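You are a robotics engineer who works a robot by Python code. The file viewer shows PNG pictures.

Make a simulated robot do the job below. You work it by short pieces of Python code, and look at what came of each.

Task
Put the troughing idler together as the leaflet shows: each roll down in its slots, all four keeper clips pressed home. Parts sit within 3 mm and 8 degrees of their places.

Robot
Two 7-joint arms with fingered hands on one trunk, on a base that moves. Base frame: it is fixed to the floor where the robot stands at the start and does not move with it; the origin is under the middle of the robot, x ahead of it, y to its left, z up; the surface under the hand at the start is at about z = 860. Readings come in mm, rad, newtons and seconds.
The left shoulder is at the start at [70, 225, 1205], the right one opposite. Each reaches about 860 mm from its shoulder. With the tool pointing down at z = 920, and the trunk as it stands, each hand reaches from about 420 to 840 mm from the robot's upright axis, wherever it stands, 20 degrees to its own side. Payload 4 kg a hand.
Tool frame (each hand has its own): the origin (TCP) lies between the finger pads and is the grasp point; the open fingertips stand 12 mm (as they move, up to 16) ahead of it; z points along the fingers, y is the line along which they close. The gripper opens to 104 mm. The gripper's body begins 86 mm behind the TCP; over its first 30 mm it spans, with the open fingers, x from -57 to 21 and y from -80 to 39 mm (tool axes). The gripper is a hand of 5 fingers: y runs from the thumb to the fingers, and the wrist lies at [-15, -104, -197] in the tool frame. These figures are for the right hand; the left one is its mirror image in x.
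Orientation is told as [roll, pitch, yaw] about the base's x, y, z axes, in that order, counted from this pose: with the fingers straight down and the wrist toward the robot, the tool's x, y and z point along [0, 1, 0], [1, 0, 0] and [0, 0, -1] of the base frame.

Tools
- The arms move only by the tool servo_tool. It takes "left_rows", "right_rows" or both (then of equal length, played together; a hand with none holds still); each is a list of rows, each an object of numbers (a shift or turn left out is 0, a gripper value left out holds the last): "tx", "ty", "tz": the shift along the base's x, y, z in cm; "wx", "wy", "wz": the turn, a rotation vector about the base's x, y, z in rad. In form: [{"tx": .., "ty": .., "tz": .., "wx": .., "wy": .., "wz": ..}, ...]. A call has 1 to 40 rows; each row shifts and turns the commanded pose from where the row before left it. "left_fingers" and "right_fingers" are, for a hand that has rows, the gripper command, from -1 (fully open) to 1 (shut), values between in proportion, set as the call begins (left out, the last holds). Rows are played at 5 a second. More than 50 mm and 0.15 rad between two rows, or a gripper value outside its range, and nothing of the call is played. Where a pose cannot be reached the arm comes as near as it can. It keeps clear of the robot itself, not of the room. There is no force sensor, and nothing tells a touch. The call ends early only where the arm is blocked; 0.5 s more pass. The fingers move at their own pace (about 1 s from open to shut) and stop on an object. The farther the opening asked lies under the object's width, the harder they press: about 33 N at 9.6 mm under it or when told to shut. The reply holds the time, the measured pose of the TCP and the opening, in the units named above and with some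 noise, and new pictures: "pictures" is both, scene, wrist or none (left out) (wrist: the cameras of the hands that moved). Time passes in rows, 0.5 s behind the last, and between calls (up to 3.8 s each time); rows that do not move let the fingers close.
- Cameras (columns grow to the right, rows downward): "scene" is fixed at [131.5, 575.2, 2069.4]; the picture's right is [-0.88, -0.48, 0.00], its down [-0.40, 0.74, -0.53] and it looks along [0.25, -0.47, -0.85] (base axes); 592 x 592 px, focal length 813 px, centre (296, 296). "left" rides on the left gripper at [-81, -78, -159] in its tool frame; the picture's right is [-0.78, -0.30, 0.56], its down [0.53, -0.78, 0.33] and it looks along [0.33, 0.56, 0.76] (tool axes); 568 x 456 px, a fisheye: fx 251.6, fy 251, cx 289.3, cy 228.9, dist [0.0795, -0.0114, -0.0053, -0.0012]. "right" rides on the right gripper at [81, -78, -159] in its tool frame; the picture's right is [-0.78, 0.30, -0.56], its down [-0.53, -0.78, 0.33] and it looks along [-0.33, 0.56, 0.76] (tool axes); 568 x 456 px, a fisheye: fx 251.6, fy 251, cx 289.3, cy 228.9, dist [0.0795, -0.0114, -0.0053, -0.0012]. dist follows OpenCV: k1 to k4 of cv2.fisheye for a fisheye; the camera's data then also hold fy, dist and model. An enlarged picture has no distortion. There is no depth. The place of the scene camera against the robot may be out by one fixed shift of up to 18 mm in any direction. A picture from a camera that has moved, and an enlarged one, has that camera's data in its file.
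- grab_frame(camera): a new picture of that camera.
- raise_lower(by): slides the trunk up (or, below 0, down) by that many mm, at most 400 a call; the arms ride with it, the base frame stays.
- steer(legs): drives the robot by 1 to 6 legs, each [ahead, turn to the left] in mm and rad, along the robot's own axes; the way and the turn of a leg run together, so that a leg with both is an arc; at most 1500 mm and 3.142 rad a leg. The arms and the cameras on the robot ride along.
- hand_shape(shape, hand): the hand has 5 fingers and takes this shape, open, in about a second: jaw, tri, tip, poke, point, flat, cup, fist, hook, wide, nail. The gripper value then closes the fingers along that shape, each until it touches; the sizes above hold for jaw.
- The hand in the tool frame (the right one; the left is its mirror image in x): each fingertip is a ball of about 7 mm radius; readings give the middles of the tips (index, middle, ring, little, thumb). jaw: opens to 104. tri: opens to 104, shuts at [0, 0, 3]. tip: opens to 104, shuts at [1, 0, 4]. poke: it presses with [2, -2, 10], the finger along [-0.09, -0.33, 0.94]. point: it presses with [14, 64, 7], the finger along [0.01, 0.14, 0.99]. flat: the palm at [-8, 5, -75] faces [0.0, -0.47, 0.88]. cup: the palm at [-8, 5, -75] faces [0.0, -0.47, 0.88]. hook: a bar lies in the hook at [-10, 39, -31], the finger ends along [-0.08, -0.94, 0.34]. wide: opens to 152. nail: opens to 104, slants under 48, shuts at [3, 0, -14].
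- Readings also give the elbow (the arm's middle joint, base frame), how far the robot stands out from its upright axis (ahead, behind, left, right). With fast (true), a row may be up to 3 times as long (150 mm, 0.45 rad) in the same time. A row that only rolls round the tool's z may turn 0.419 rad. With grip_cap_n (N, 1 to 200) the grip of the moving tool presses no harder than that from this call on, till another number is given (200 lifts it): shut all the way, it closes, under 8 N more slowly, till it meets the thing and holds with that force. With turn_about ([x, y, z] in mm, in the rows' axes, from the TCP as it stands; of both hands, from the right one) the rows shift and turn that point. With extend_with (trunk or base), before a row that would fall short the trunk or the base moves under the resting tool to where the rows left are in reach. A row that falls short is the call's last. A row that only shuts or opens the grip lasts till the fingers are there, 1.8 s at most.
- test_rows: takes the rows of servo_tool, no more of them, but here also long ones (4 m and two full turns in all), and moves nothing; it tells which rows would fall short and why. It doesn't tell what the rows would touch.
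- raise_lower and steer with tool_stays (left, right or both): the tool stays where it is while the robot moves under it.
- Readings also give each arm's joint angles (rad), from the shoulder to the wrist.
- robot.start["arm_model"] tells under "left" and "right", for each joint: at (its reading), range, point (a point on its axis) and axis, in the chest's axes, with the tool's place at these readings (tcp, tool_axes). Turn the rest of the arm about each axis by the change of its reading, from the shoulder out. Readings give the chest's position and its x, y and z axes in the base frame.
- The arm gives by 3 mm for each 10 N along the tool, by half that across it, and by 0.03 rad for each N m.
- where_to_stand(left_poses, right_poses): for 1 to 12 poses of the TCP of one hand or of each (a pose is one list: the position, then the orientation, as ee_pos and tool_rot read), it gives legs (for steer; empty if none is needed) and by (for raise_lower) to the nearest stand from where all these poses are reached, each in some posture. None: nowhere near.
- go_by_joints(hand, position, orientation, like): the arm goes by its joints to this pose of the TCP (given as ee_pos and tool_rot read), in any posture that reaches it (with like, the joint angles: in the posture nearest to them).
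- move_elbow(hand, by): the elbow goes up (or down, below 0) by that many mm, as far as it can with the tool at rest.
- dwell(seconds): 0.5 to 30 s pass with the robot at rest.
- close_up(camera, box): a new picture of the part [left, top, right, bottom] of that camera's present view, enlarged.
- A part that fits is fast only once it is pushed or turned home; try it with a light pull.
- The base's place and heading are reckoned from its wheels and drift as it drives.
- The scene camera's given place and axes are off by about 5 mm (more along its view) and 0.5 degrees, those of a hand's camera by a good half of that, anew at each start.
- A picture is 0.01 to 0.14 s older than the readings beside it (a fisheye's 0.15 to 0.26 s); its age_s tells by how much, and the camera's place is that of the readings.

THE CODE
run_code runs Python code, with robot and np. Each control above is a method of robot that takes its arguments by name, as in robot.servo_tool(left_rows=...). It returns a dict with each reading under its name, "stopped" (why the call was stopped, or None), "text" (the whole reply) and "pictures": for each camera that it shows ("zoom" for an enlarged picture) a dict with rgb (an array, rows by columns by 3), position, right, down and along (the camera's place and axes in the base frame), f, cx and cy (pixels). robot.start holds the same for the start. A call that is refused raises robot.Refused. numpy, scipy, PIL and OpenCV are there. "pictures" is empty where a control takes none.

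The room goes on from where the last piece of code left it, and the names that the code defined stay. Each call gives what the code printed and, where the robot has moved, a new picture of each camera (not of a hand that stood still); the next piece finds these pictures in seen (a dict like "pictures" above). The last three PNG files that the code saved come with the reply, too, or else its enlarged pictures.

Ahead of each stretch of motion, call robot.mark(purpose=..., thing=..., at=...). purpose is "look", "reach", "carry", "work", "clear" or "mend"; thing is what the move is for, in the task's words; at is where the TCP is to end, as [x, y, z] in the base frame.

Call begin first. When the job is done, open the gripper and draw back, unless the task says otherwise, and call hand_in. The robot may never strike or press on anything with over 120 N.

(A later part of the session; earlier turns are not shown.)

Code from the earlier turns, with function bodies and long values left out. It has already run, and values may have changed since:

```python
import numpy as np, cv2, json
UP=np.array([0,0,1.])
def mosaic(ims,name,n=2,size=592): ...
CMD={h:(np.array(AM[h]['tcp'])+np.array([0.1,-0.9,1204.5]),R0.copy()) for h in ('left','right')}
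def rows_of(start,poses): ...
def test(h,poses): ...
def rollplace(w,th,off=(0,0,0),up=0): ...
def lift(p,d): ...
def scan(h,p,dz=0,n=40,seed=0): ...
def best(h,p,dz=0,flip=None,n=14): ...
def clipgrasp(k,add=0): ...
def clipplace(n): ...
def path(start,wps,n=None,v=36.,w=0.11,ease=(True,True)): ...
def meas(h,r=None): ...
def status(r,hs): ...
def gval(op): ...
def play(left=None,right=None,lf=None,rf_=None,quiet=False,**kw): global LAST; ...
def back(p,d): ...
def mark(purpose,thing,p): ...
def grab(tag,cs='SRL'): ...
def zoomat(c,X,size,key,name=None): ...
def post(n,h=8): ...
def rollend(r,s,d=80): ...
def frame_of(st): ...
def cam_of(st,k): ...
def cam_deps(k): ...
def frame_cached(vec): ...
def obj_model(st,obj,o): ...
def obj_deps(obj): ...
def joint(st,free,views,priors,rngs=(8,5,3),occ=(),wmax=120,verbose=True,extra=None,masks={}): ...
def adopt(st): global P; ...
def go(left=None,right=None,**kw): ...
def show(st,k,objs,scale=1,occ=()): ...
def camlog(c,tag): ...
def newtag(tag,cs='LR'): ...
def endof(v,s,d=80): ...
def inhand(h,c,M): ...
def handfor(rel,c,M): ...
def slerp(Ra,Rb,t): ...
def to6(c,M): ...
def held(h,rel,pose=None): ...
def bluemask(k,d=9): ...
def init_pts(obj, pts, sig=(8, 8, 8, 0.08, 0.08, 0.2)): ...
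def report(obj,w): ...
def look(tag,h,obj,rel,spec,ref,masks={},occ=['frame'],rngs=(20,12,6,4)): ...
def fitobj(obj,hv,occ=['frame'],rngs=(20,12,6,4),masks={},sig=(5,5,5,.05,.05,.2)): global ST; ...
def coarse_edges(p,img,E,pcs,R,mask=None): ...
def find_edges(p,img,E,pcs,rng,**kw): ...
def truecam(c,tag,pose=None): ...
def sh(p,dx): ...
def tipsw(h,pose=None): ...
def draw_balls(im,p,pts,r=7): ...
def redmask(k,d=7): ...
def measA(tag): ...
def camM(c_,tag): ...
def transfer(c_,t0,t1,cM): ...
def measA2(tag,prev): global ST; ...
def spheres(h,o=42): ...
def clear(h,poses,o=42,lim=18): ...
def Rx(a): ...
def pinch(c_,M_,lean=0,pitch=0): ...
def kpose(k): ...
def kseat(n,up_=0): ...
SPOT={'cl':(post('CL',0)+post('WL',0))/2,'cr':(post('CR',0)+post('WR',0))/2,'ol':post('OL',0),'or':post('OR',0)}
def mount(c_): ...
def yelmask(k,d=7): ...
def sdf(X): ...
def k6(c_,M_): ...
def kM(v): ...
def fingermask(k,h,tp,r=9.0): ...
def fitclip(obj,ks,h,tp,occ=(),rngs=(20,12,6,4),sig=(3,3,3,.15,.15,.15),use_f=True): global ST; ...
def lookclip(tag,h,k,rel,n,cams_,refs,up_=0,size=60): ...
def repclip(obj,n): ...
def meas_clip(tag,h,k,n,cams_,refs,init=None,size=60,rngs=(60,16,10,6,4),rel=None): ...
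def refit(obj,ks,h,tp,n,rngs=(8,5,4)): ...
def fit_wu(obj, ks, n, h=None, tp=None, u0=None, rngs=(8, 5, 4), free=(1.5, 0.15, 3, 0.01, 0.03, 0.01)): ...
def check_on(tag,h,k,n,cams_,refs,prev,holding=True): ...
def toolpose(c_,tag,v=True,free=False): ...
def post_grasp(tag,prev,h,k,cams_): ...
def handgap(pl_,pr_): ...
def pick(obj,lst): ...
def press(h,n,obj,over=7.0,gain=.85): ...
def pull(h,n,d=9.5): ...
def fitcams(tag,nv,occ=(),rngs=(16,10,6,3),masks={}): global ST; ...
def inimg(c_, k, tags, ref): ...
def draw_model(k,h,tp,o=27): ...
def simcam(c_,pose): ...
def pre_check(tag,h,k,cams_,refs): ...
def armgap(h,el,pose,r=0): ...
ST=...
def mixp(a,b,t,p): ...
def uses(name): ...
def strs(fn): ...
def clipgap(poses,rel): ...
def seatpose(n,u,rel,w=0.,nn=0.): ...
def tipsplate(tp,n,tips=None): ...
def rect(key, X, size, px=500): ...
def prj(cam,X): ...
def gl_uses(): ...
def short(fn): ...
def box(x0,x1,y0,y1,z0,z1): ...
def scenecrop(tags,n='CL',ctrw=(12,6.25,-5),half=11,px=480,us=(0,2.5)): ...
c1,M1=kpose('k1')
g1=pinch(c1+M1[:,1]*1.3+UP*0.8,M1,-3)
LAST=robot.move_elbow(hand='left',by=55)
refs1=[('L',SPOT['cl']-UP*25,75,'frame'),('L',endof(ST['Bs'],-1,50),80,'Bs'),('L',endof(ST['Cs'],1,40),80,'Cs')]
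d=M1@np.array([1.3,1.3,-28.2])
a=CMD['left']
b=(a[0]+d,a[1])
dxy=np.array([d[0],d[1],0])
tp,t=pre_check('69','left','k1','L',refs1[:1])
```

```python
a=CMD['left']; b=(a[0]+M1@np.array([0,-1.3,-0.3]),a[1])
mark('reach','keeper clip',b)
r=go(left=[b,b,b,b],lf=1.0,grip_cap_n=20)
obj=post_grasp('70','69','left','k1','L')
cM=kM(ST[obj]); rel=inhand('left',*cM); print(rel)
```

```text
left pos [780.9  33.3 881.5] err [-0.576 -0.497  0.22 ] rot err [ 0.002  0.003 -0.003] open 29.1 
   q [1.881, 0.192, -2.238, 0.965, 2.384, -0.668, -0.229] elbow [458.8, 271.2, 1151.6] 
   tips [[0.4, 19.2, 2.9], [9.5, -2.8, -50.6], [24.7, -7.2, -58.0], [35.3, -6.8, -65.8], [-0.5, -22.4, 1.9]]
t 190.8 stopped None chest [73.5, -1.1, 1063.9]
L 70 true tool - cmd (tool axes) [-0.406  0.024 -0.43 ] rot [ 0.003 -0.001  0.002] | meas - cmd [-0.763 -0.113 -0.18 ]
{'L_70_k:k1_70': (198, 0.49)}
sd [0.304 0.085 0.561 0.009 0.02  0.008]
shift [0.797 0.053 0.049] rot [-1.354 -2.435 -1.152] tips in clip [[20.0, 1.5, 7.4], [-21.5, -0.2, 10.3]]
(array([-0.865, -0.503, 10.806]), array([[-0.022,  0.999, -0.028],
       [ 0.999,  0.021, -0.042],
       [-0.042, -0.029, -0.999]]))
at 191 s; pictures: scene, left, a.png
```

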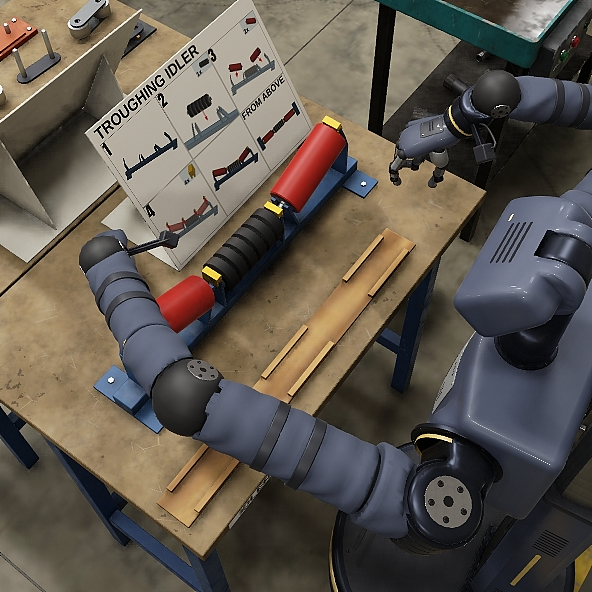

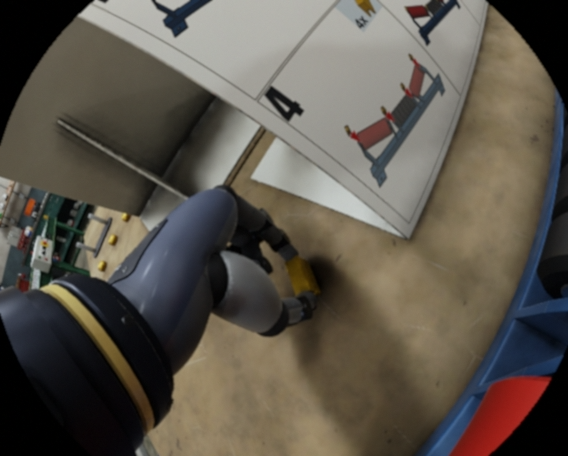

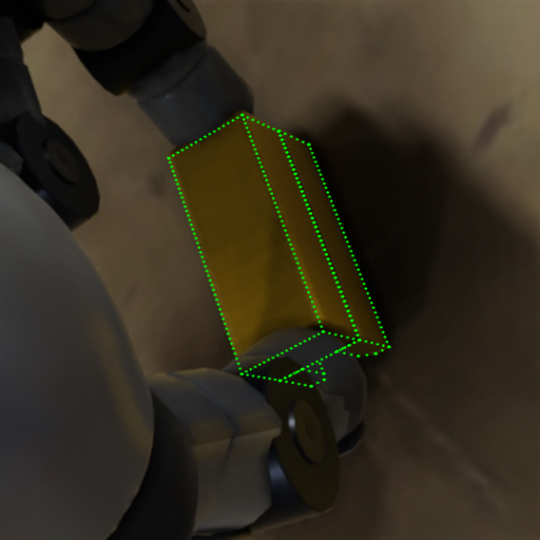

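```python
r_=robot.grab_frame(camera='left')
print({k:r_[k] for k in r_ if k in('time','left_opening','left_fingertips','left_ee_pos')})
obj=post_grasp('71','69','left','k1','L')
```

```text
{}
L 71 true tool - cmd (tool axes) [-0.406  0.024 -0.43 ] rot [ 0.003 -0.001  0.002] | meas - cmd [-0.763 -0.113 -0.18 ]
{'L_71_k:k1_71': (199, 0.61)}
sd [0.301 0.078 0.546 0.008 0.018 0.007]
shift [ 0.719 -0.092  0.347] rot [-0.661 -2.612 -1.243] tips in clip [[20.1, 1.8, 7.0], [-21.4, 0.1, 10.1]]
at 191 s; pictures: a.png
```

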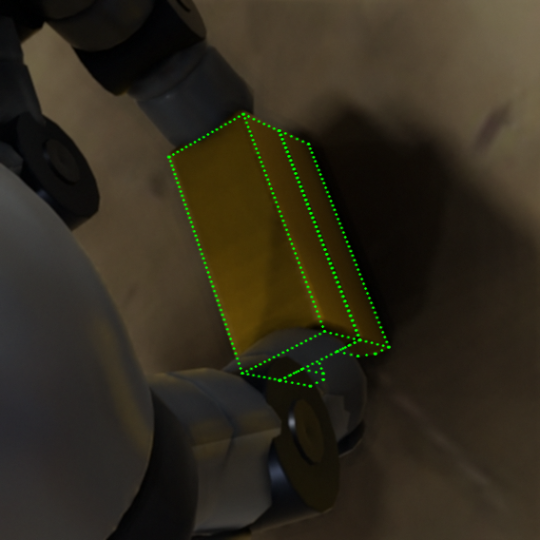

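```python
a=CMD['left']
mark('carry','keeper clip',handfor(rel,*kseat('OL',25)))
r=go(left=[a,a,lift(a,3),lift(a,9),lift(a,12),lift(a,12)])
grab('72','L'); newtag('72','L'); ST['nL72']=ST['nL69'].copy()
obj='k1_72'; ST[obj]=k6(*held('left',rel))
zoomat('L',ST[obj][:3]+UP*3,52,'L_72_k'); tp=toolpose('L','72',free=True)
fitclip(obj,['L_72_k'],'left',tp,rngs=(25,16,10,6,4),occ=[],sig=(2,2,2,0.1,0.1,0.15))
cM=kM(ST[obj]); rel=inhand('left',*cM); print(rel, ST[obj])
print('tips in clip',((tipsw('left',tp)[[0,4]]-cM[0])@cM[1]).round(1))
mosaic([show(ST,'L_72_k',[obj])],'a',n=1,size=540)
```

```text
left pos [780.9  32.  894.1] err [-0.576 -1.797  0.82 ] rot err [ 0.002  0.003 -0.003] open 28.1 
   q [1.871, 0.215, -2.152, 0.963, 2.283, -0.719, -0.182] elbow [458.9, 279.1, 1147.6] 
   tips [[-3.9, 18.3, 3.6], [7.2, -1.9, -58.7], [24.6, -3.8, -66.2], [37.0, -4.8, -68.9], [0.1, -21.0, 2.7]]
t 192.3 stopped None chest [73.9, 0.1, 1063.1]
L 72 true tool - cmd (tool axes) [-1.631 -0.176  0.024] rot [ 0.005 -0.002  0.   ] | meas - cmd [-1.779  0.734 -0.728]
{'L_72_k:k1_72': (99, 1.43)}
sd [0.755 0.109 1.561 0.009 0.02  0.007]
(array([-0.602, -2.494, 12.1  ]), array([[ 0.027,  0.998, -0.054],
       [ 0.963, -0.04 , -0.265],
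       [-0.267, -0.044, -0.963]])) [778.78   34.486 881.229  -0.097  -0.256  -0.664]
tips in clip [[ 22.   -5.4   2.9]
 [-15.5   0.2  14.1]]
at 192 s; pictures: scene, left, a.png
```

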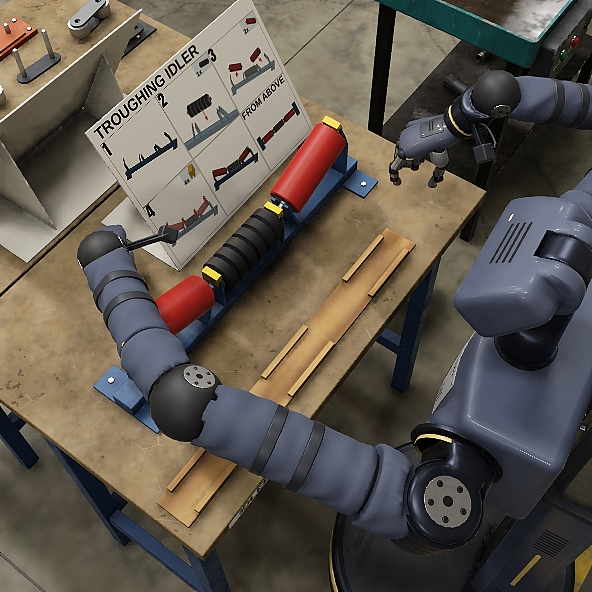

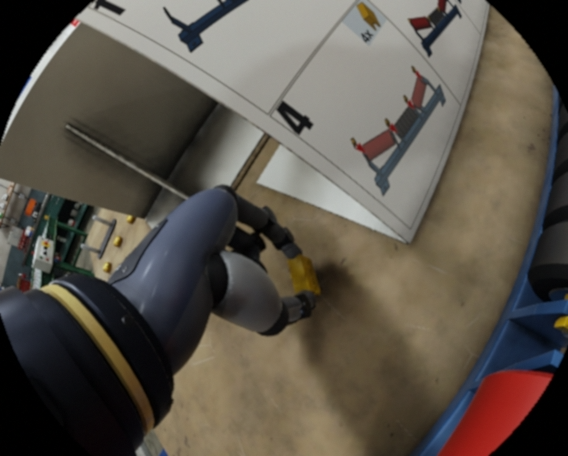

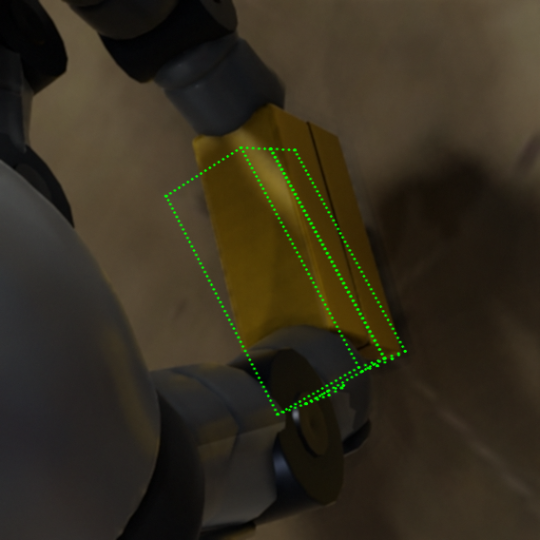

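```python
pick(obj,[('L_72_k',1,1,1,192,138),('L_72_k',1,-1,1,271,102),('L_72_k',1,-1,0,339,136),('L_72_k',-1,-1,0,404,351),('L_72_k',-1,-1,1,337,335)])
fitclip(obj,['L_72_k'],'left',tp,rngs=(8,5,4),occ=[],sig=(2,2,2,0.1,0.1,0.15))
cM=kM(ST[obj]); rel=inhand('left',*cM); print(rel, ST[obj])
print('tips in clip',((tipsw('left',tp)[[0,4]]-cM[0])@cM[1]).round(1))
mosaic([show(ST,'L_72_k',[obj])],'a',n=1,size=540)
```

```text
{'L_72_k:k1_72': (199, 0.33)}
sd [0.38  0.084 0.736 0.009 0.016 0.007]
(array([-5.439, -1.621,  7.582]), array([[-0.102,  0.993, -0.054],
       [ 0.995,  0.102, -0.006],
       [-0.   , -0.054, -0.999]])) [776.45   30.431 885.994  -0.     -0.006  -0.811]
tips in clip [[ 19.6   2.1   3.8]
 [-19.9   2.2   4.9]]
at 192 s; pictures: a.png
```

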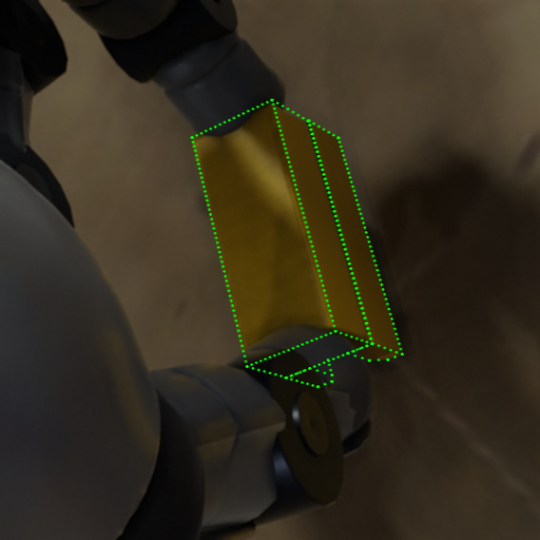

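```python
rel=(np.array([-4.6,-1.0,9.0]),rel[1])
hov=handfor(rel,*kseat('OL',30)); print(hov)
a=CMD['left']
wps=[mixp(a,hov,0.1,[775,40,960]), mixp(a,hov,0.4,[748,82,1035]), mixp(a,hov,0.75,[690,138,1078]), mixp(a,hov,0.97,[hov[0][0]+8,hov[0][1]-6,1078]), hov]
PP=path(a,wps)
for q_ in PP: print(q_[0].round(0),end=' ')
print(); print(clear('left',PP,27,lim=25)); print(clipgap(PP,rel))
print(clear('left',[handfor(rel,*kseat('OL',0))],27,lim=25))
rows=rows_of(a,PP+[handfor(rel,*kseat('OL',10)),handfor(rel,*kseat('OL',-12))])
print(robot.test_rows(left_rows=rows)['text'][:600])
```

```text
(array([ 635.055,  172.299, 1065.016]), array([[ 0.018,  0.999,  0.036],
       [ 0.957, -0.028,  0.288],
       [ 0.289,  0.03 , -0.957]]))
[781.  34. 905.] [779.  36. 932.] [774.  41. 964.] [767.  53. 994.] [ 756.   70. 1020.] [ 742.   89. 1043.] [ 724.  109. 1062.] [ 702.  129. 1076.] [ 676.  147. 1078.] [ 651.  161. 1078.] [ 638.  170. 1072.] [ 635.  172. 1065.] 
{'itip-Bs': 24.0, 'ttip-Bs': 22.6}
[('table', 18.0), ('table', 44.8), ('leaflet', 53.8), ('leaflet', 66.5), ('Bs', 85.3), ('Bs', 73.5), ('Bs', 60.4), ('Bs', 45.2), ('Bs', 26.1), ('Bs', 15.0), ('Bs', 8.6), ('Bs', 3.2)]
{'itip-Bs': 9.0, 'itip-OL': 0.0, 'ttip-Bs': 5.0, 'ttip-OL': -0.9, 'index-Bs': 10.9, 'index-OL': 7.5, 'thumb-Bs': 7.7, 'thumb-OL': 7.3}
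every row is in reach
left fingertips at the last pose, as now bent (base frame): [[656.0, 182.0, 1021.0], [633.0, 176.0, 1084.0], [631.0, 191.0, 1096.0], [630.0, 201.0, 1103.0], [616.0, 186.0, 1022.0]]
at 192 s; pictures: scene
```

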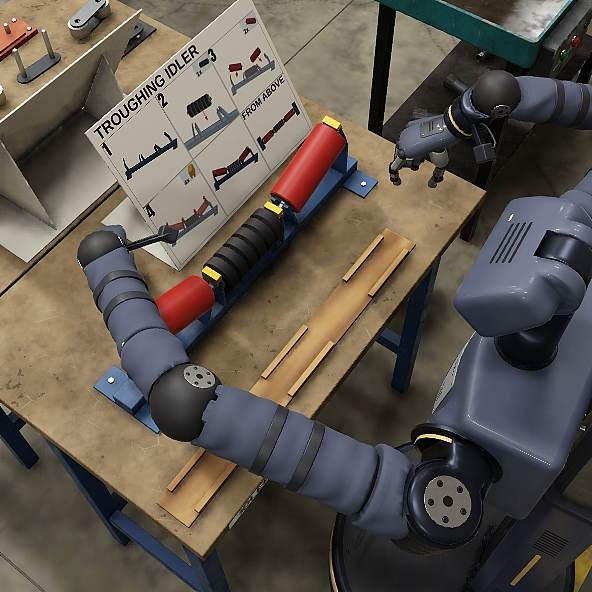

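```python
mark('carry','keeper clip',hov)
r=go(left=PP+[hov,hov])
refsOL=[('L',SPOT['ol']-UP*5,75,'frame'),('L',SPOT['cl'],70,'frame'),('L',endof(ST['Bs'],1,45),85,'Bs'),('L',endof(ST['Bs'],-1,50),80,'Bs')]
obj,ks,tp=meas_clip('73','left','k1','OL','LS',refsOL,init='72',rel=rel,rngs=(16,10,6,4))
```

```text
left pos [ 633.4  170.  1063.7] err [-1.655 -2.299 -1.316] rot err [0.001 0.004 0.004] open 28.3 
   q [2.498, 0.513, -2.182, 1.777, 1.595, -1.253, 1.011] elbow [331.6, 372.4, 1289.9] 
   tips [[-3.9, 20.4, 4.2], [7.2, -1.9, -58.7], [24.6, -3.8, -66.2], [37.0, -4.8, -68.9], [-2.8, -19.8, 3.2]]
t 195.2 stopped None chest [73.1, -0.2, 1060.4]
{'L_73_r0:frame': (88, 0.37), 'L_73_r1:frame': (115, 0.65), 'L_73_r2:Bs': (237, 0.37), 'L_73_r3:Bs': (185, 0.76)}
{'nL73': array([-0.42 , -1.448, -0.521,  0.002,  0.002,  0.   ])}
L 73 true tool - cmd (tool axes) [-2.222 -1.777 -1.124] rot [ 0.001  0.002 -0.   ] | meas - cmd [-2.611 -1.628  0.536]
{'L_73_k:k1_73': (163, 0.38), 'S_73_k:k1_73': (190, 0.92)}
sd [0.097 0.031 0.042 0.004 0.005 0.003]
clip (w,n,u) [-1.506 -0.937 28.324] rot [-2.126 -0.023  4.988] leg ends [array([14.054,  0.082, 19.211]), array([-17.028,  -2.63 ,  19.249])]
tips in clip [[21.23888895261973, -0.3809198981107548, 7.549041699300449], [-18.96787372980943, 0.1279514941025871, 8.735331927283148]] clip in tool [-3.084 -0.792 11.845] [-0.283  0.866  0.866]
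at 195 s; pictures: scene, left, a.png
```

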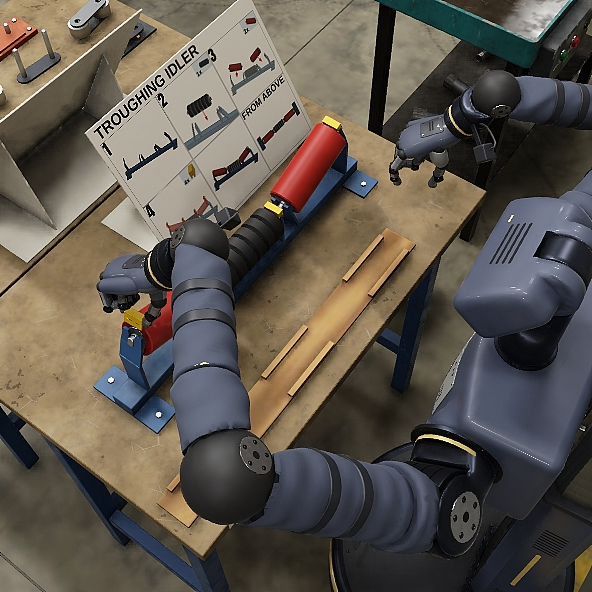

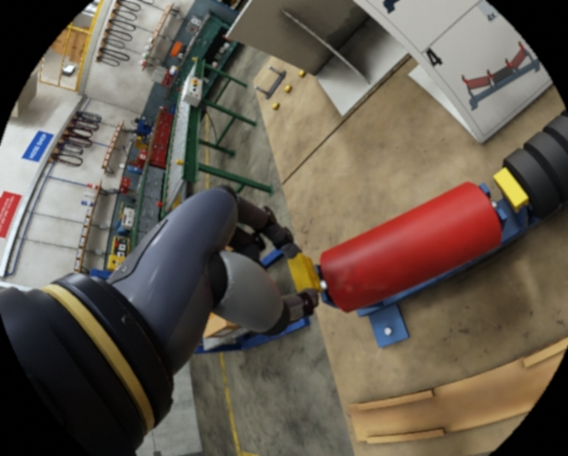

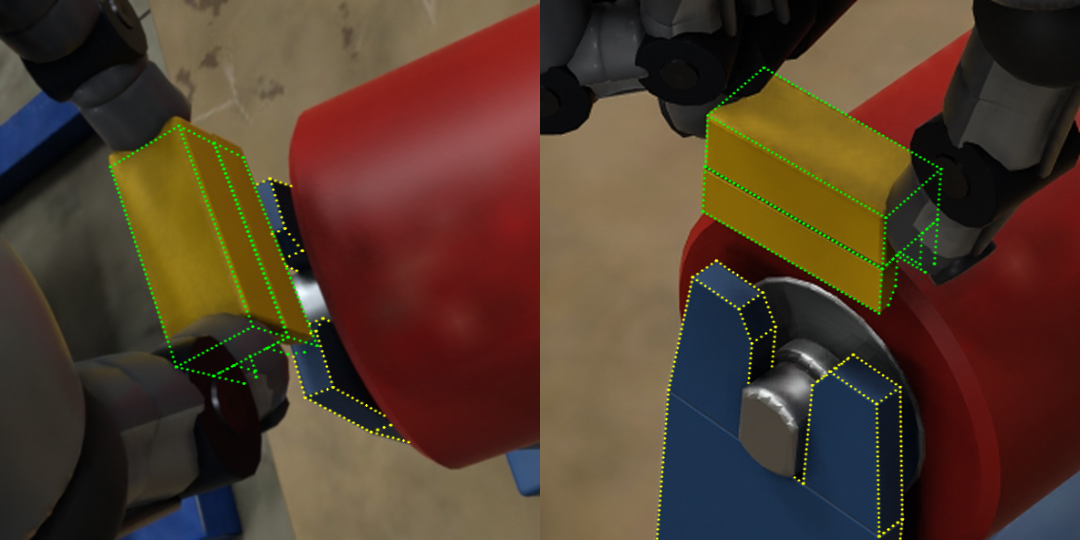

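```python
keep_=ST[obj].copy()
pick(obj,[('L_73_k',1,1,1,108,155),('L_73_k',1,-1,1,175,117),('L_73_k',1,-1,0,243,148),('L_73_k',-1,-1,0,313,340)])
refit(obj,['L_73_k'],'left',tp,'OL',rngs=(8,5,4))
refit(obj,ks,'left',tp,'OL',rngs=(8,5,4))
```

```text
{'L_73_k:k1_73': (175, 0.36)}
sd [0.39  0.583 0.709 0.006 0.024 0.014]
clip (w,n,u) [-0.081 -0.905 28.483] rot [-2.39  -0.868  4.413] leg ends [array([15.623, -0.074, 19.603]), array([-15.481,  -2.484,  19.181])]
tips in clip [[19.9, -0.1, 7.1], [-20.3, -0.0, 8.9]] clip in tool [-3.205  0.627 11.682] [-1.098  0.562  1.464]
{'L_73_k:k1_73': (175, 0.41), 'S_73_k:k1_73': (170, 0.87)}
sd [0.103 0.029 0.042 0.004 0.005 0.003]
clip (w,n,u) [-0.079 -0.8   28.298] rot [-2.091 -0.283  4.867] leg ends [array([15.523,  0.195, 19.257]), array([-15.564,  -2.454,  19.151])]
tips in clip [[19.8, -0.3, 7.5], [-20.4, 0.1, 8.9]] clip in tool [-3.091  0.641 11.861] [-0.541  0.888  0.994]
at 195 s; pictures: a.png
```

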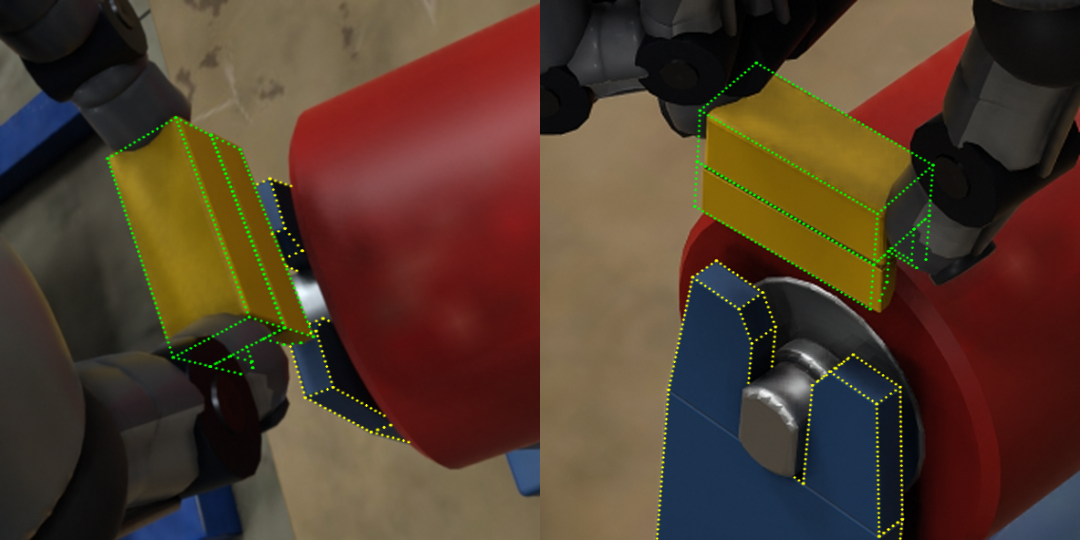

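```python
ST[obj][:3]=ST[obj][:3]-kseat('OL',0)[1][:,0]*1.1
rel=inhand('left',*kM(ST[obj]))
a=CMD['left']; t2=seatpose('OL',11.5,rel); t1=seatpose('OL',20,rel)
PP=[(t1[0],slerp(a[1],t1[1],0.7)),seatpose('OL',14,rel),t2,t2,t2]
print(clear('left',[seatpose('OL',0,rel)],27,lim=14))
mark('carry','keeper clip',t2)
r=go(left=PP)
obj,ks,tp=meas_clip('74','left','k1','OL','LS',refsOL,init='73',rel=rel,rngs=(14,8,5,4))
```

```text
{'itip-Bs': 8.3, 'itip-OL': 1.5, 'ttip-Bs': 7.2, 'ttip-OL': 1.3, 'index-Bs': 10.8, 'index-OL': 9.4, 'thumb-Bs': 9.8, 'thumb-OL': 9.2}
left pos [ 636.7  176.1 1049.1] err [-0.795 -1.845 -0.4  ] rot err [-0.    -0.001  0.001] open 27.3 
   q [2.468, 0.534, -2.185, 1.785, 1.573, -1.223, 0.92] elbow [335.7, 377.8, 1282.1] 
   tips [[-3.9, 20.4, 4.2], [7.2, -1.9, -58.7], [24.6, -3.8, -66.2], [37.0, -4.8, -68.9], [-4.4, -21.3, 2.9]]
t 196.3 stopped None chest [73.2, -0.0, 1060.4]
{'L_74_r0:frame': (79, 0.58), 'L_74_r1:frame': (118, 0.57), 'L_74_r2:Bs': (224, 0.36), 'L_74_r3:Bs': (184, 0.43)}
{'nL74': array([-0.265,  1.46 , -1.102, -0.001, -0.   , -0.001])}
L 74 true tool - cmd (tool axes) [-1.19  -1.705 -1.172] rot [-0.001 -0.001 -0.002] | meas - cmd [-1.945 -0.594 -0.246]
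{'L_74_k:k1_74': (151, 0.78), 'S_74_k:k1_74': (195, 0.77)}
sd [0.071 0.033 0.049 0.005 0.005 0.003]
clip (w,n,u) [ 1.06  -0.248 11.778] rot [-0.743 -1.372  3.14 ] leg ends [array([16.854,  0.497,  3.049]), array([-14.291,  -1.217,   2.313])]
tips in clip [[20.12916934718839, -0.3221871429556318, 6.799300933832338], [-21.49980514574885, 0.665000274810553, 9.423027990632812]] clip in tool [-4.259  0.498 11.636] [-1.821  0.239 -2.033]
at 196 s; pictures: scene, left, a.png
```

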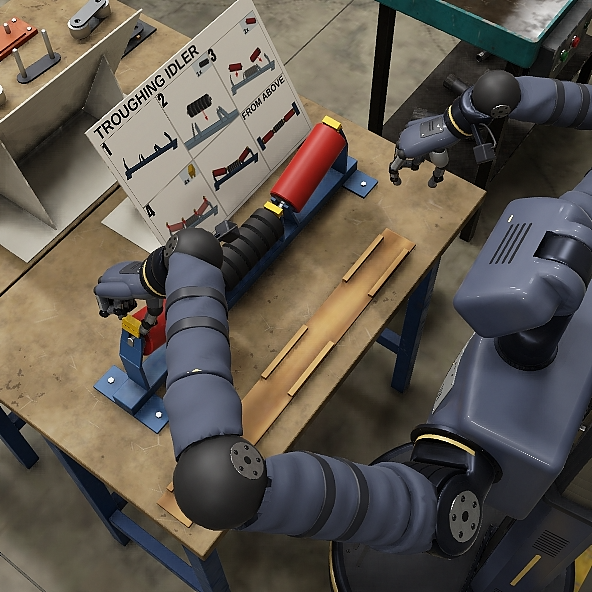

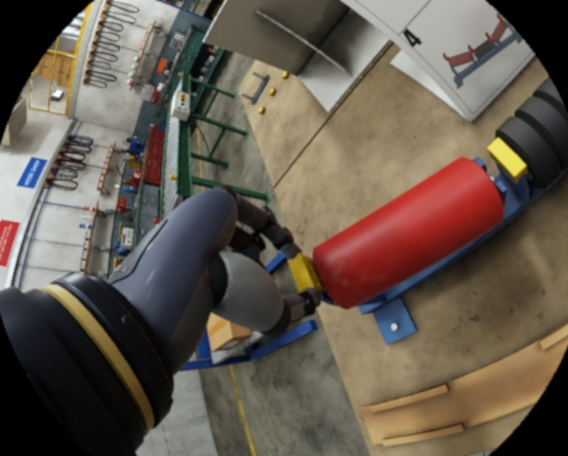

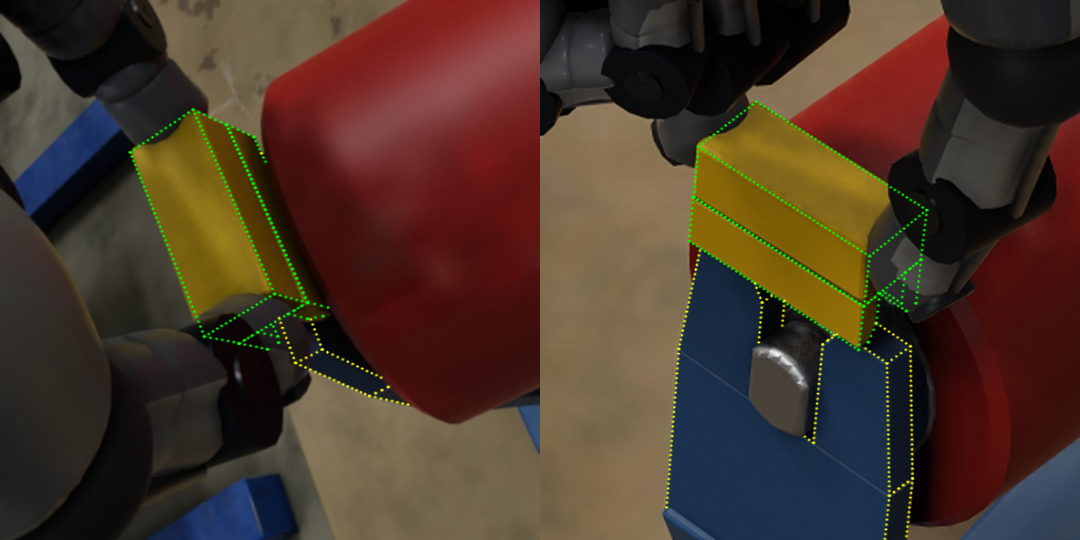

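```python
rel=inhand('left',*kM(ST[obj]))
PP=[seatpose('OL',u,rel) for u in (11.6,11.2,8,4.5,2,2)]
mark('carry','keeper clip',PP[-1])
r=go(left=PP)
ST['k1_g']=k6(*kseat('OL',2)); ST['k1_home']=k6(*kseat('OL',.3))
out=check_on('75','left','k1','OL','LS',refsOL,'g',holding=True)
tp=toolpose('L','75'); print(tipsplate(tp,'OL'))
```

```text
left pos [ 636.9  179.8 1041.6] err [-0.513 -1.544  1.242] rot err [-0.002  0.001 -0.   ] open 27.3 
   q [2.445, 0.546, -2.182, 1.778, 1.587, -1.22, 0.85] elbow [339.6, 382.8, 1281.2] 
   tips [[-4.0, 18.6, 3.9], [7.2, -1.9, -58.7], [24.6, -3.8, -66.2], [37.0, -4.8, -68.9], [-4.4, -21.3, 2.9]]
t 197.9 stopped None chest [73.1, -0.0, 1060.3]
{'L_75_r0:frame': (59, 0.85), 'L_75_r1:frame': (119, 0.57), 'L_75_r2:Bs': (222, 0.28), 'L_75_r3:Bs': (183, 0.38)}
{'nL75': array([ 0.44 , -0.583,  0.287,  0.   , -0.   ,  0.   ])}
L 75 true tool - cmd (tool axes) [-1.3   -1.478 -0.762] rot [ 0.    -0.    -0.001] | meas - cmd [-1.094 -0.33  -1.699]
{'L_75_k': (60, 0.81), 'S_75_k': (197, 0.82)}
on plate OL : w,n,u [0.03 0.03 1.85] rot [0.9 1.  0.2]
L 75 true tool - cmd (tool axes) [-1.3   -1.478 -0.762] rot [ 0.    -0.    -0.001] | meas - cmd [-1.094 -0.33  -1.699]
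[[ 18.54  -0.48   8.72]
 [-21.29   0.56  11.03]]
at 198 s; pictures: scene, left, a.png
```

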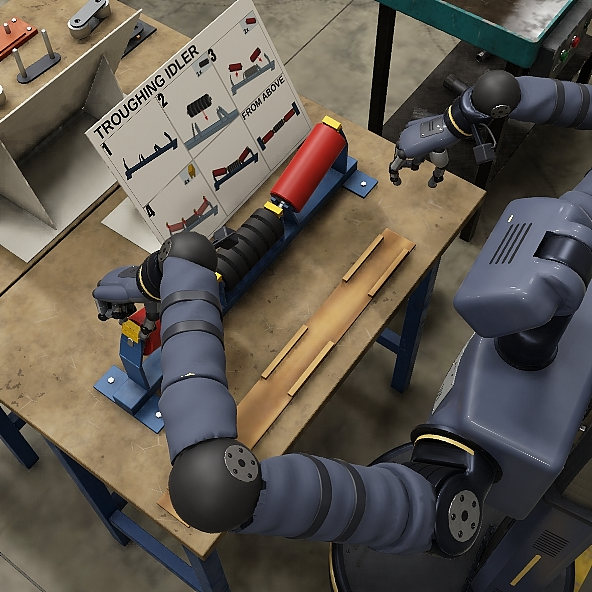

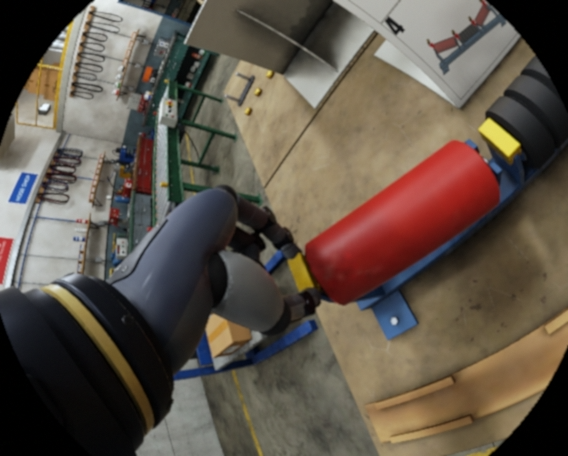

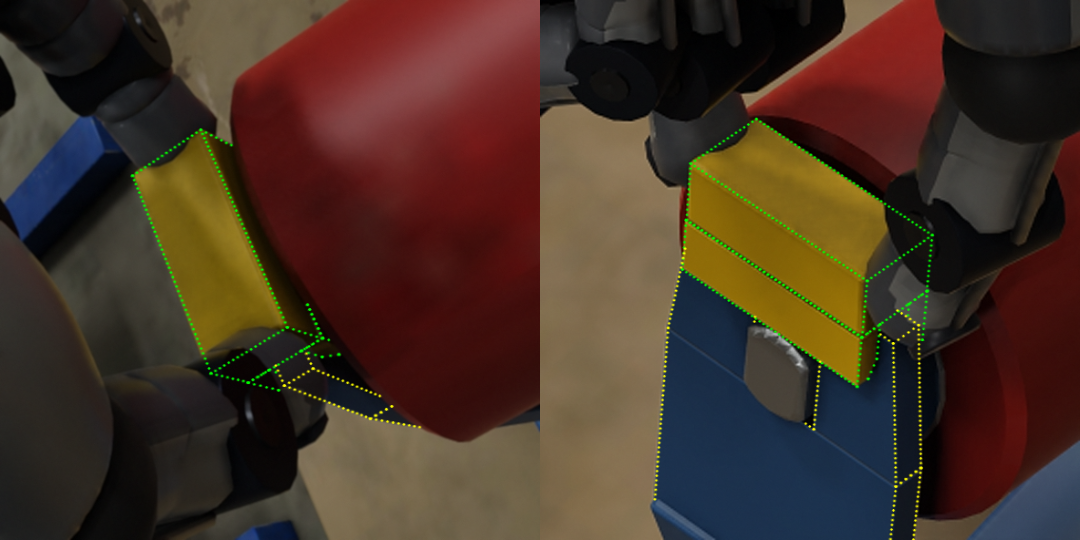

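```python
PP=[seatpose('OL',u,rel) for u in (2,0,-4,-8,-11.5,-13,-13,-13,-13)]
mark('work','keeper clip',seatpose('OL',0,rel))
r=go(left=PP,lf=1.0,grip_cap_n=28)
out=check_on('76','left','k1','OL','LS',refsOL,'home',holding=True)
tp=toolpose('L','76'); print(tipsplate(tp,'OL'))
```

```text
left pos [ 635.9  178.8 1037.3] err [-2.155 -7.632 11.038] rot err [-0.004 -0.012 -0.006] open 25.0 
   q [2.435, 0.557, -2.183, 1.792, 1.562, -1.206, 0.866] elbow [339.5, 384.3, 1271.7] 
   tips [[-0.5, 19.0, 3.2], [7.2, -1.9, -58.7], [24.6, -3.8, -66.2], [37.0, -4.8, -68.9], [-1.5, -21.2, 2.9]]
t 199.8 stopped None chest [72.6, -2.4, 1061.1]
{'L_76_r0:frame': (58, 0.75), 'L_76_r1:frame': (125, 0.65), 'L_76_r2:Bs': (221, 0.42), 'L_76_r3:Bs': (184, 0.46)}
{'nL76': array([-0.58 ,  0.155,  0.084,  0.   , -0.001,  0.   ])}
L 76 true tool - cmd (tool axes) [ -3.756  -2.209 -12.173] rot [-0.014 -0.002  0.   ] | meas - cmd [ -3.692  -1.47  -12.998]
{'L_76_k': (61, 0.43), 'S_76_k': (184, 0.99)}
on plate OL : w,n,u [-0.2   0.06  0.29] rot [ 0.2 -0.4  1.8]
L 76 true tool - cmd (tool axes) [ -3.756  -2.209 -12.173] rot [-0.014 -0.002  0.   ] | meas - cmd [ -3.692  -1.47  -12.998]
[[ 18.69   0.57   6.1 ]
 [-21.51   1.08   7.14]]
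at 200 s; pictures: scene, left, a.png
```

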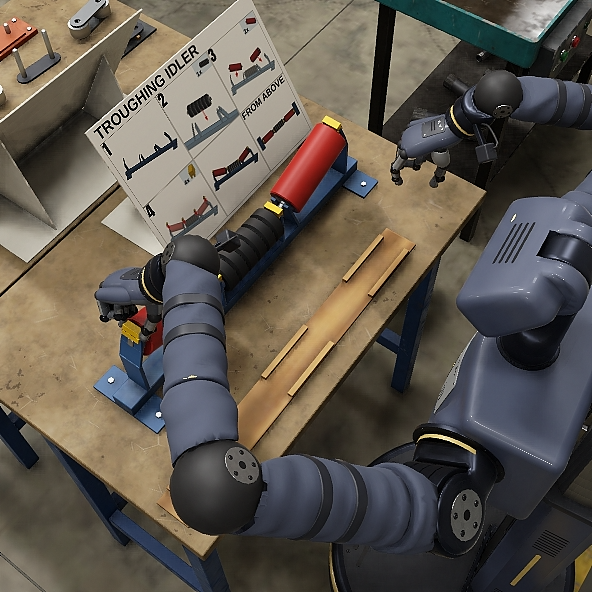

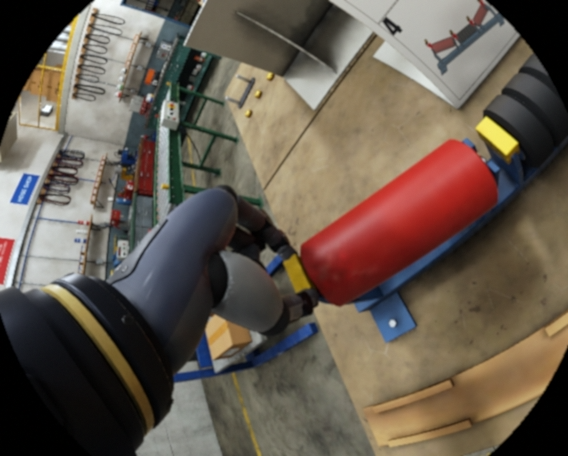

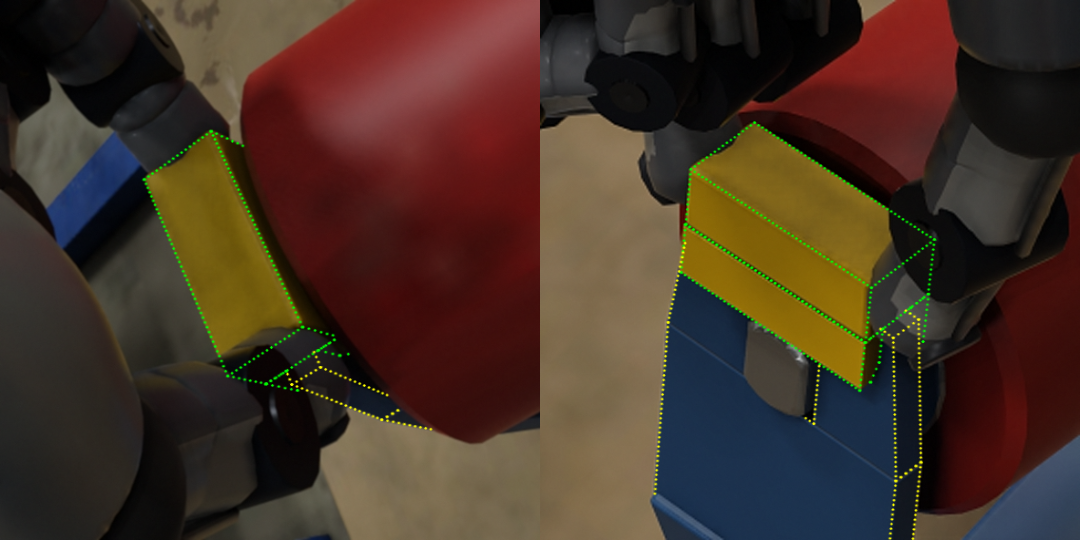

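```python
PP=[seatpose('OL',u,rel) for u in (-8,-3,1,2.8,2.8,2.8,2.8)]
mark('work','keeper clip',PP[-1])
r=go(left=PP)
out=check_on('77','left','k1','OL','LS',refsOL,'home',holding=True)
tp=toolpose('L','77'); print(tipsplate(tp,'OL'))
```

```text
left pos [ 636.2  178.3 1038. ] err [-1.179 -2.773 -3.11 ] rot err [-0.001  0.002 -0.002] open 24.1 
   q [2.436, 0.55, -2.173, 1.784, 1.58, -1.225, 0.855] elbow [338.4, 383.1, 1276.2] 
   tips [[-0.5, 19.0, 3.2], [7.2, -1.9, -58.7], [24.6, -3.8, -66.2], [37.0, -4.8, -68.9], [-1.5, -21.2, 2.9]]
t 201.3 stopped None chest [74.5, -1.3, 1061.3]
{'L_77_r0:frame': (64, 0.96), 'L_77_r1:frame': (123, 0.58), 'L_77_r2:Bs': (218, 0.29), 'L_77_r3:Bs': (190, 0.49)}
{'nL77': array([-0.737,  1.457, -0.632, -0.   , -0.   , -0.001])}
L 77 true tool - cmd (tool axes) [-3.422 -1.609  1.505] rot [0.001 0.    0.001] | meas - cmd [-3.807 -0.617  1.968]
{'L_77_k': (62, 0.44), 'S_77_k': (193, 0.93)}
on plate OL : w,n,u [-0.17  0.06  0.29] rot [ 0.1 -0.4  1.7]
L 77 true tool - cmd (tool axes) [-3.422 -1.609  1.505] rot [0.001 0.    0.001] | meas - cmd [-3.807 -0.617  1.968]
[[ 18.8    0.83   7.92]
 [-21.38   1.39   9.57]]
at 201 s; pictures: scene, a.png
```

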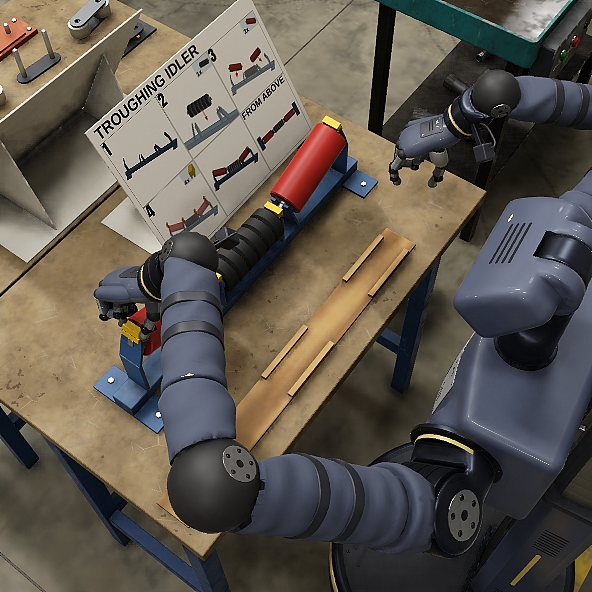

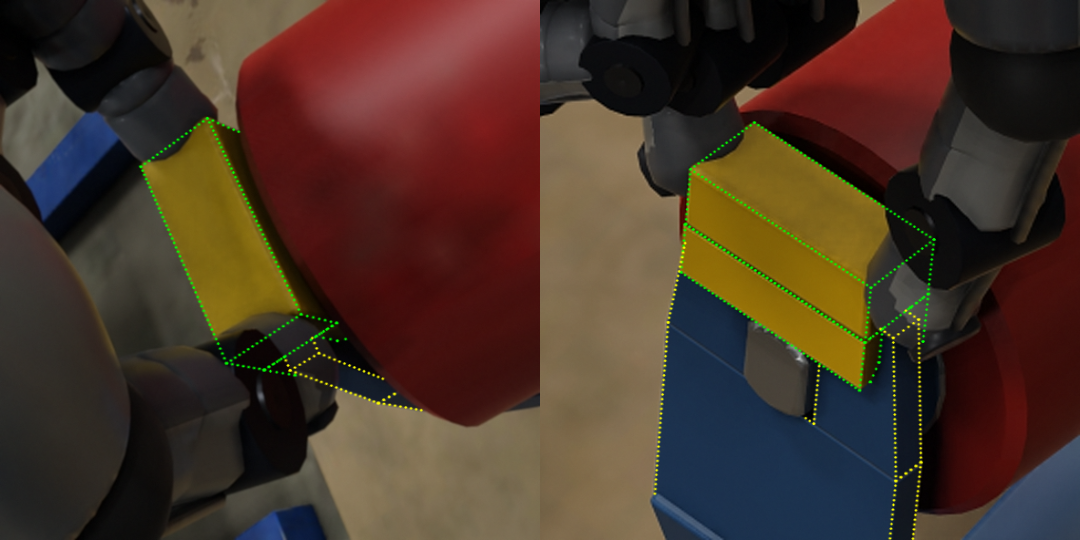

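```python
a=CMD['left']; b=(a[0]+a[1]@np.array([-2.2,0,-0.7]),a[1])
mark('work','keeper clip',b)
r=go(left=[b,b,b,b])
out=check_on('78','left','k1','OL','LS',refsOL,'home',holding=True)
```

```text
left pos [ 636.8  177.6 1039.9] err [-0.231 -1.192 -1.125] rot err [-0.003  0.     0.002] open 23.8 
   q [2.438, 0.543, -2.169, 1.775, 1.583, -1.23, 0.855] elbow [340.9, 380.4, 1280.7] 
   tips [[-0.5, 19.0, 3.2], [7.2, -1.9, -58.7], [24.6, -3.8, -66.2], [37.0, -4.8, -68.9], [-0.2, -20.5, 3.8]]
t 202.2 stopped None chest [74.0, -1.1, 1061.4]
{'L_78_r0:frame': (72, 0.78), 'L_78_r1:frame': (124, 0.63), 'L_78_r2:Bs': (222, 0.29), 'L_78_r3:Bs': (185, 0.38)}
{'nL78': array([-0.135, -0.345, -0.623, -0.   , -0.001,  0.   ])}
L 78 true tool - cmd (tool axes) [-1.798 -1.041 -0.836] rot [-0.    -0.002 -0.003] | meas - cmd [-1.523 -0.002  0.65 ]
{'L_78_k': (41, 1.87), 'S_78_k': (161, 0.53)}
on plate OL : w,n,u [ 1.13 -0.4   2.06] rot [-0.  -0.4 -0.1]
at 202 s; pictures: scene, a.png
```

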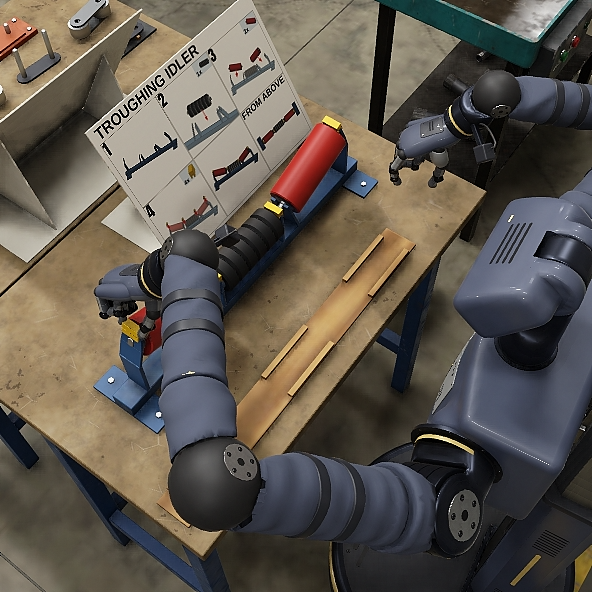

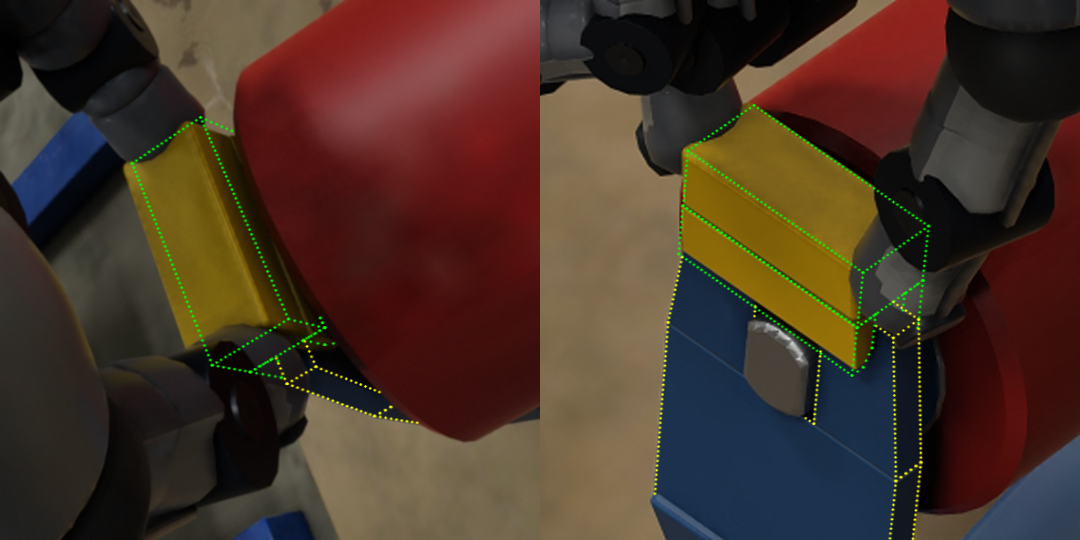

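```python
c,M=kseat('OL',0); upv=M[:,2]
a=(CMD['left'][0]-M[:,0]*0.7,CMD['left'][1])
PP=[lift(a,-upv*z) for z in (2,6,10,14,15.5,15.5,15.5)]
mark('mend','keeper clip',lift(a,-upv*3))
r=go(left=PP)
out=check_on('79','left','k1','OL','LS',refsOL,'home',holding=True)
tp=toolpose('L','79'); print(tipsplate(tp,'OL'))
```

```text
left pos [ 636.   178.8 1036.3] err [-1.001 -5.337  9.841] rot err [-0.    -0.011 -0.   ] open 23.8 
   q [2.442, 0.546, -2.194, 1.792, 1.567, -1.201, 0.871] elbow [341.8, 382.6, 1277.3] 
   tips [[-0.5, 19.0, 3.2], [7.2, -1.9, -58.7], [24.6, -3.8, -66.2], [37.0, -4.8, -68.9], [1.3, -21.1, 3.1]]
t 203.7 stopped None chest [71.1, -2.2, 1062.9]
{'L_79_r0:frame': (63, 1.0), 'L_79_r1:frame': (127, 0.61), 'L_79_r2:Bs': (221, 0.29), 'L_79_r3:Bs': (186, 0.56)}
{'nL79': array([-0.426, -0.202,  0.267, -0.   , -0.001, -0.001])}
L 79 true tool - cmd (tool axes) [ -2.822  -1.517 -11.324] rot [-0.012  0.    -0.004] | meas - cmd [ -1.787  -0.619 -11.08 ]
{'L_79_k': (63, 0.76), 'S_79_k': (174, 0.5)}
on plate OL : w,n,u [-0.04 -0.01  0.35] rot [-0.2  0.4 -0.3]
L 79 true tool - cmd (tool axes) [ -2.822  -1.517 -11.324] rot [-0.012  0.    -0.004] | meas - cmd [ -1.787  -0.619 -11.08 ]
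[[ 18.63  -0.64   6.2 ]
 [-21.38   2.51   7.1 ]]
at 204 s; pictures: scene, left, a.png
```

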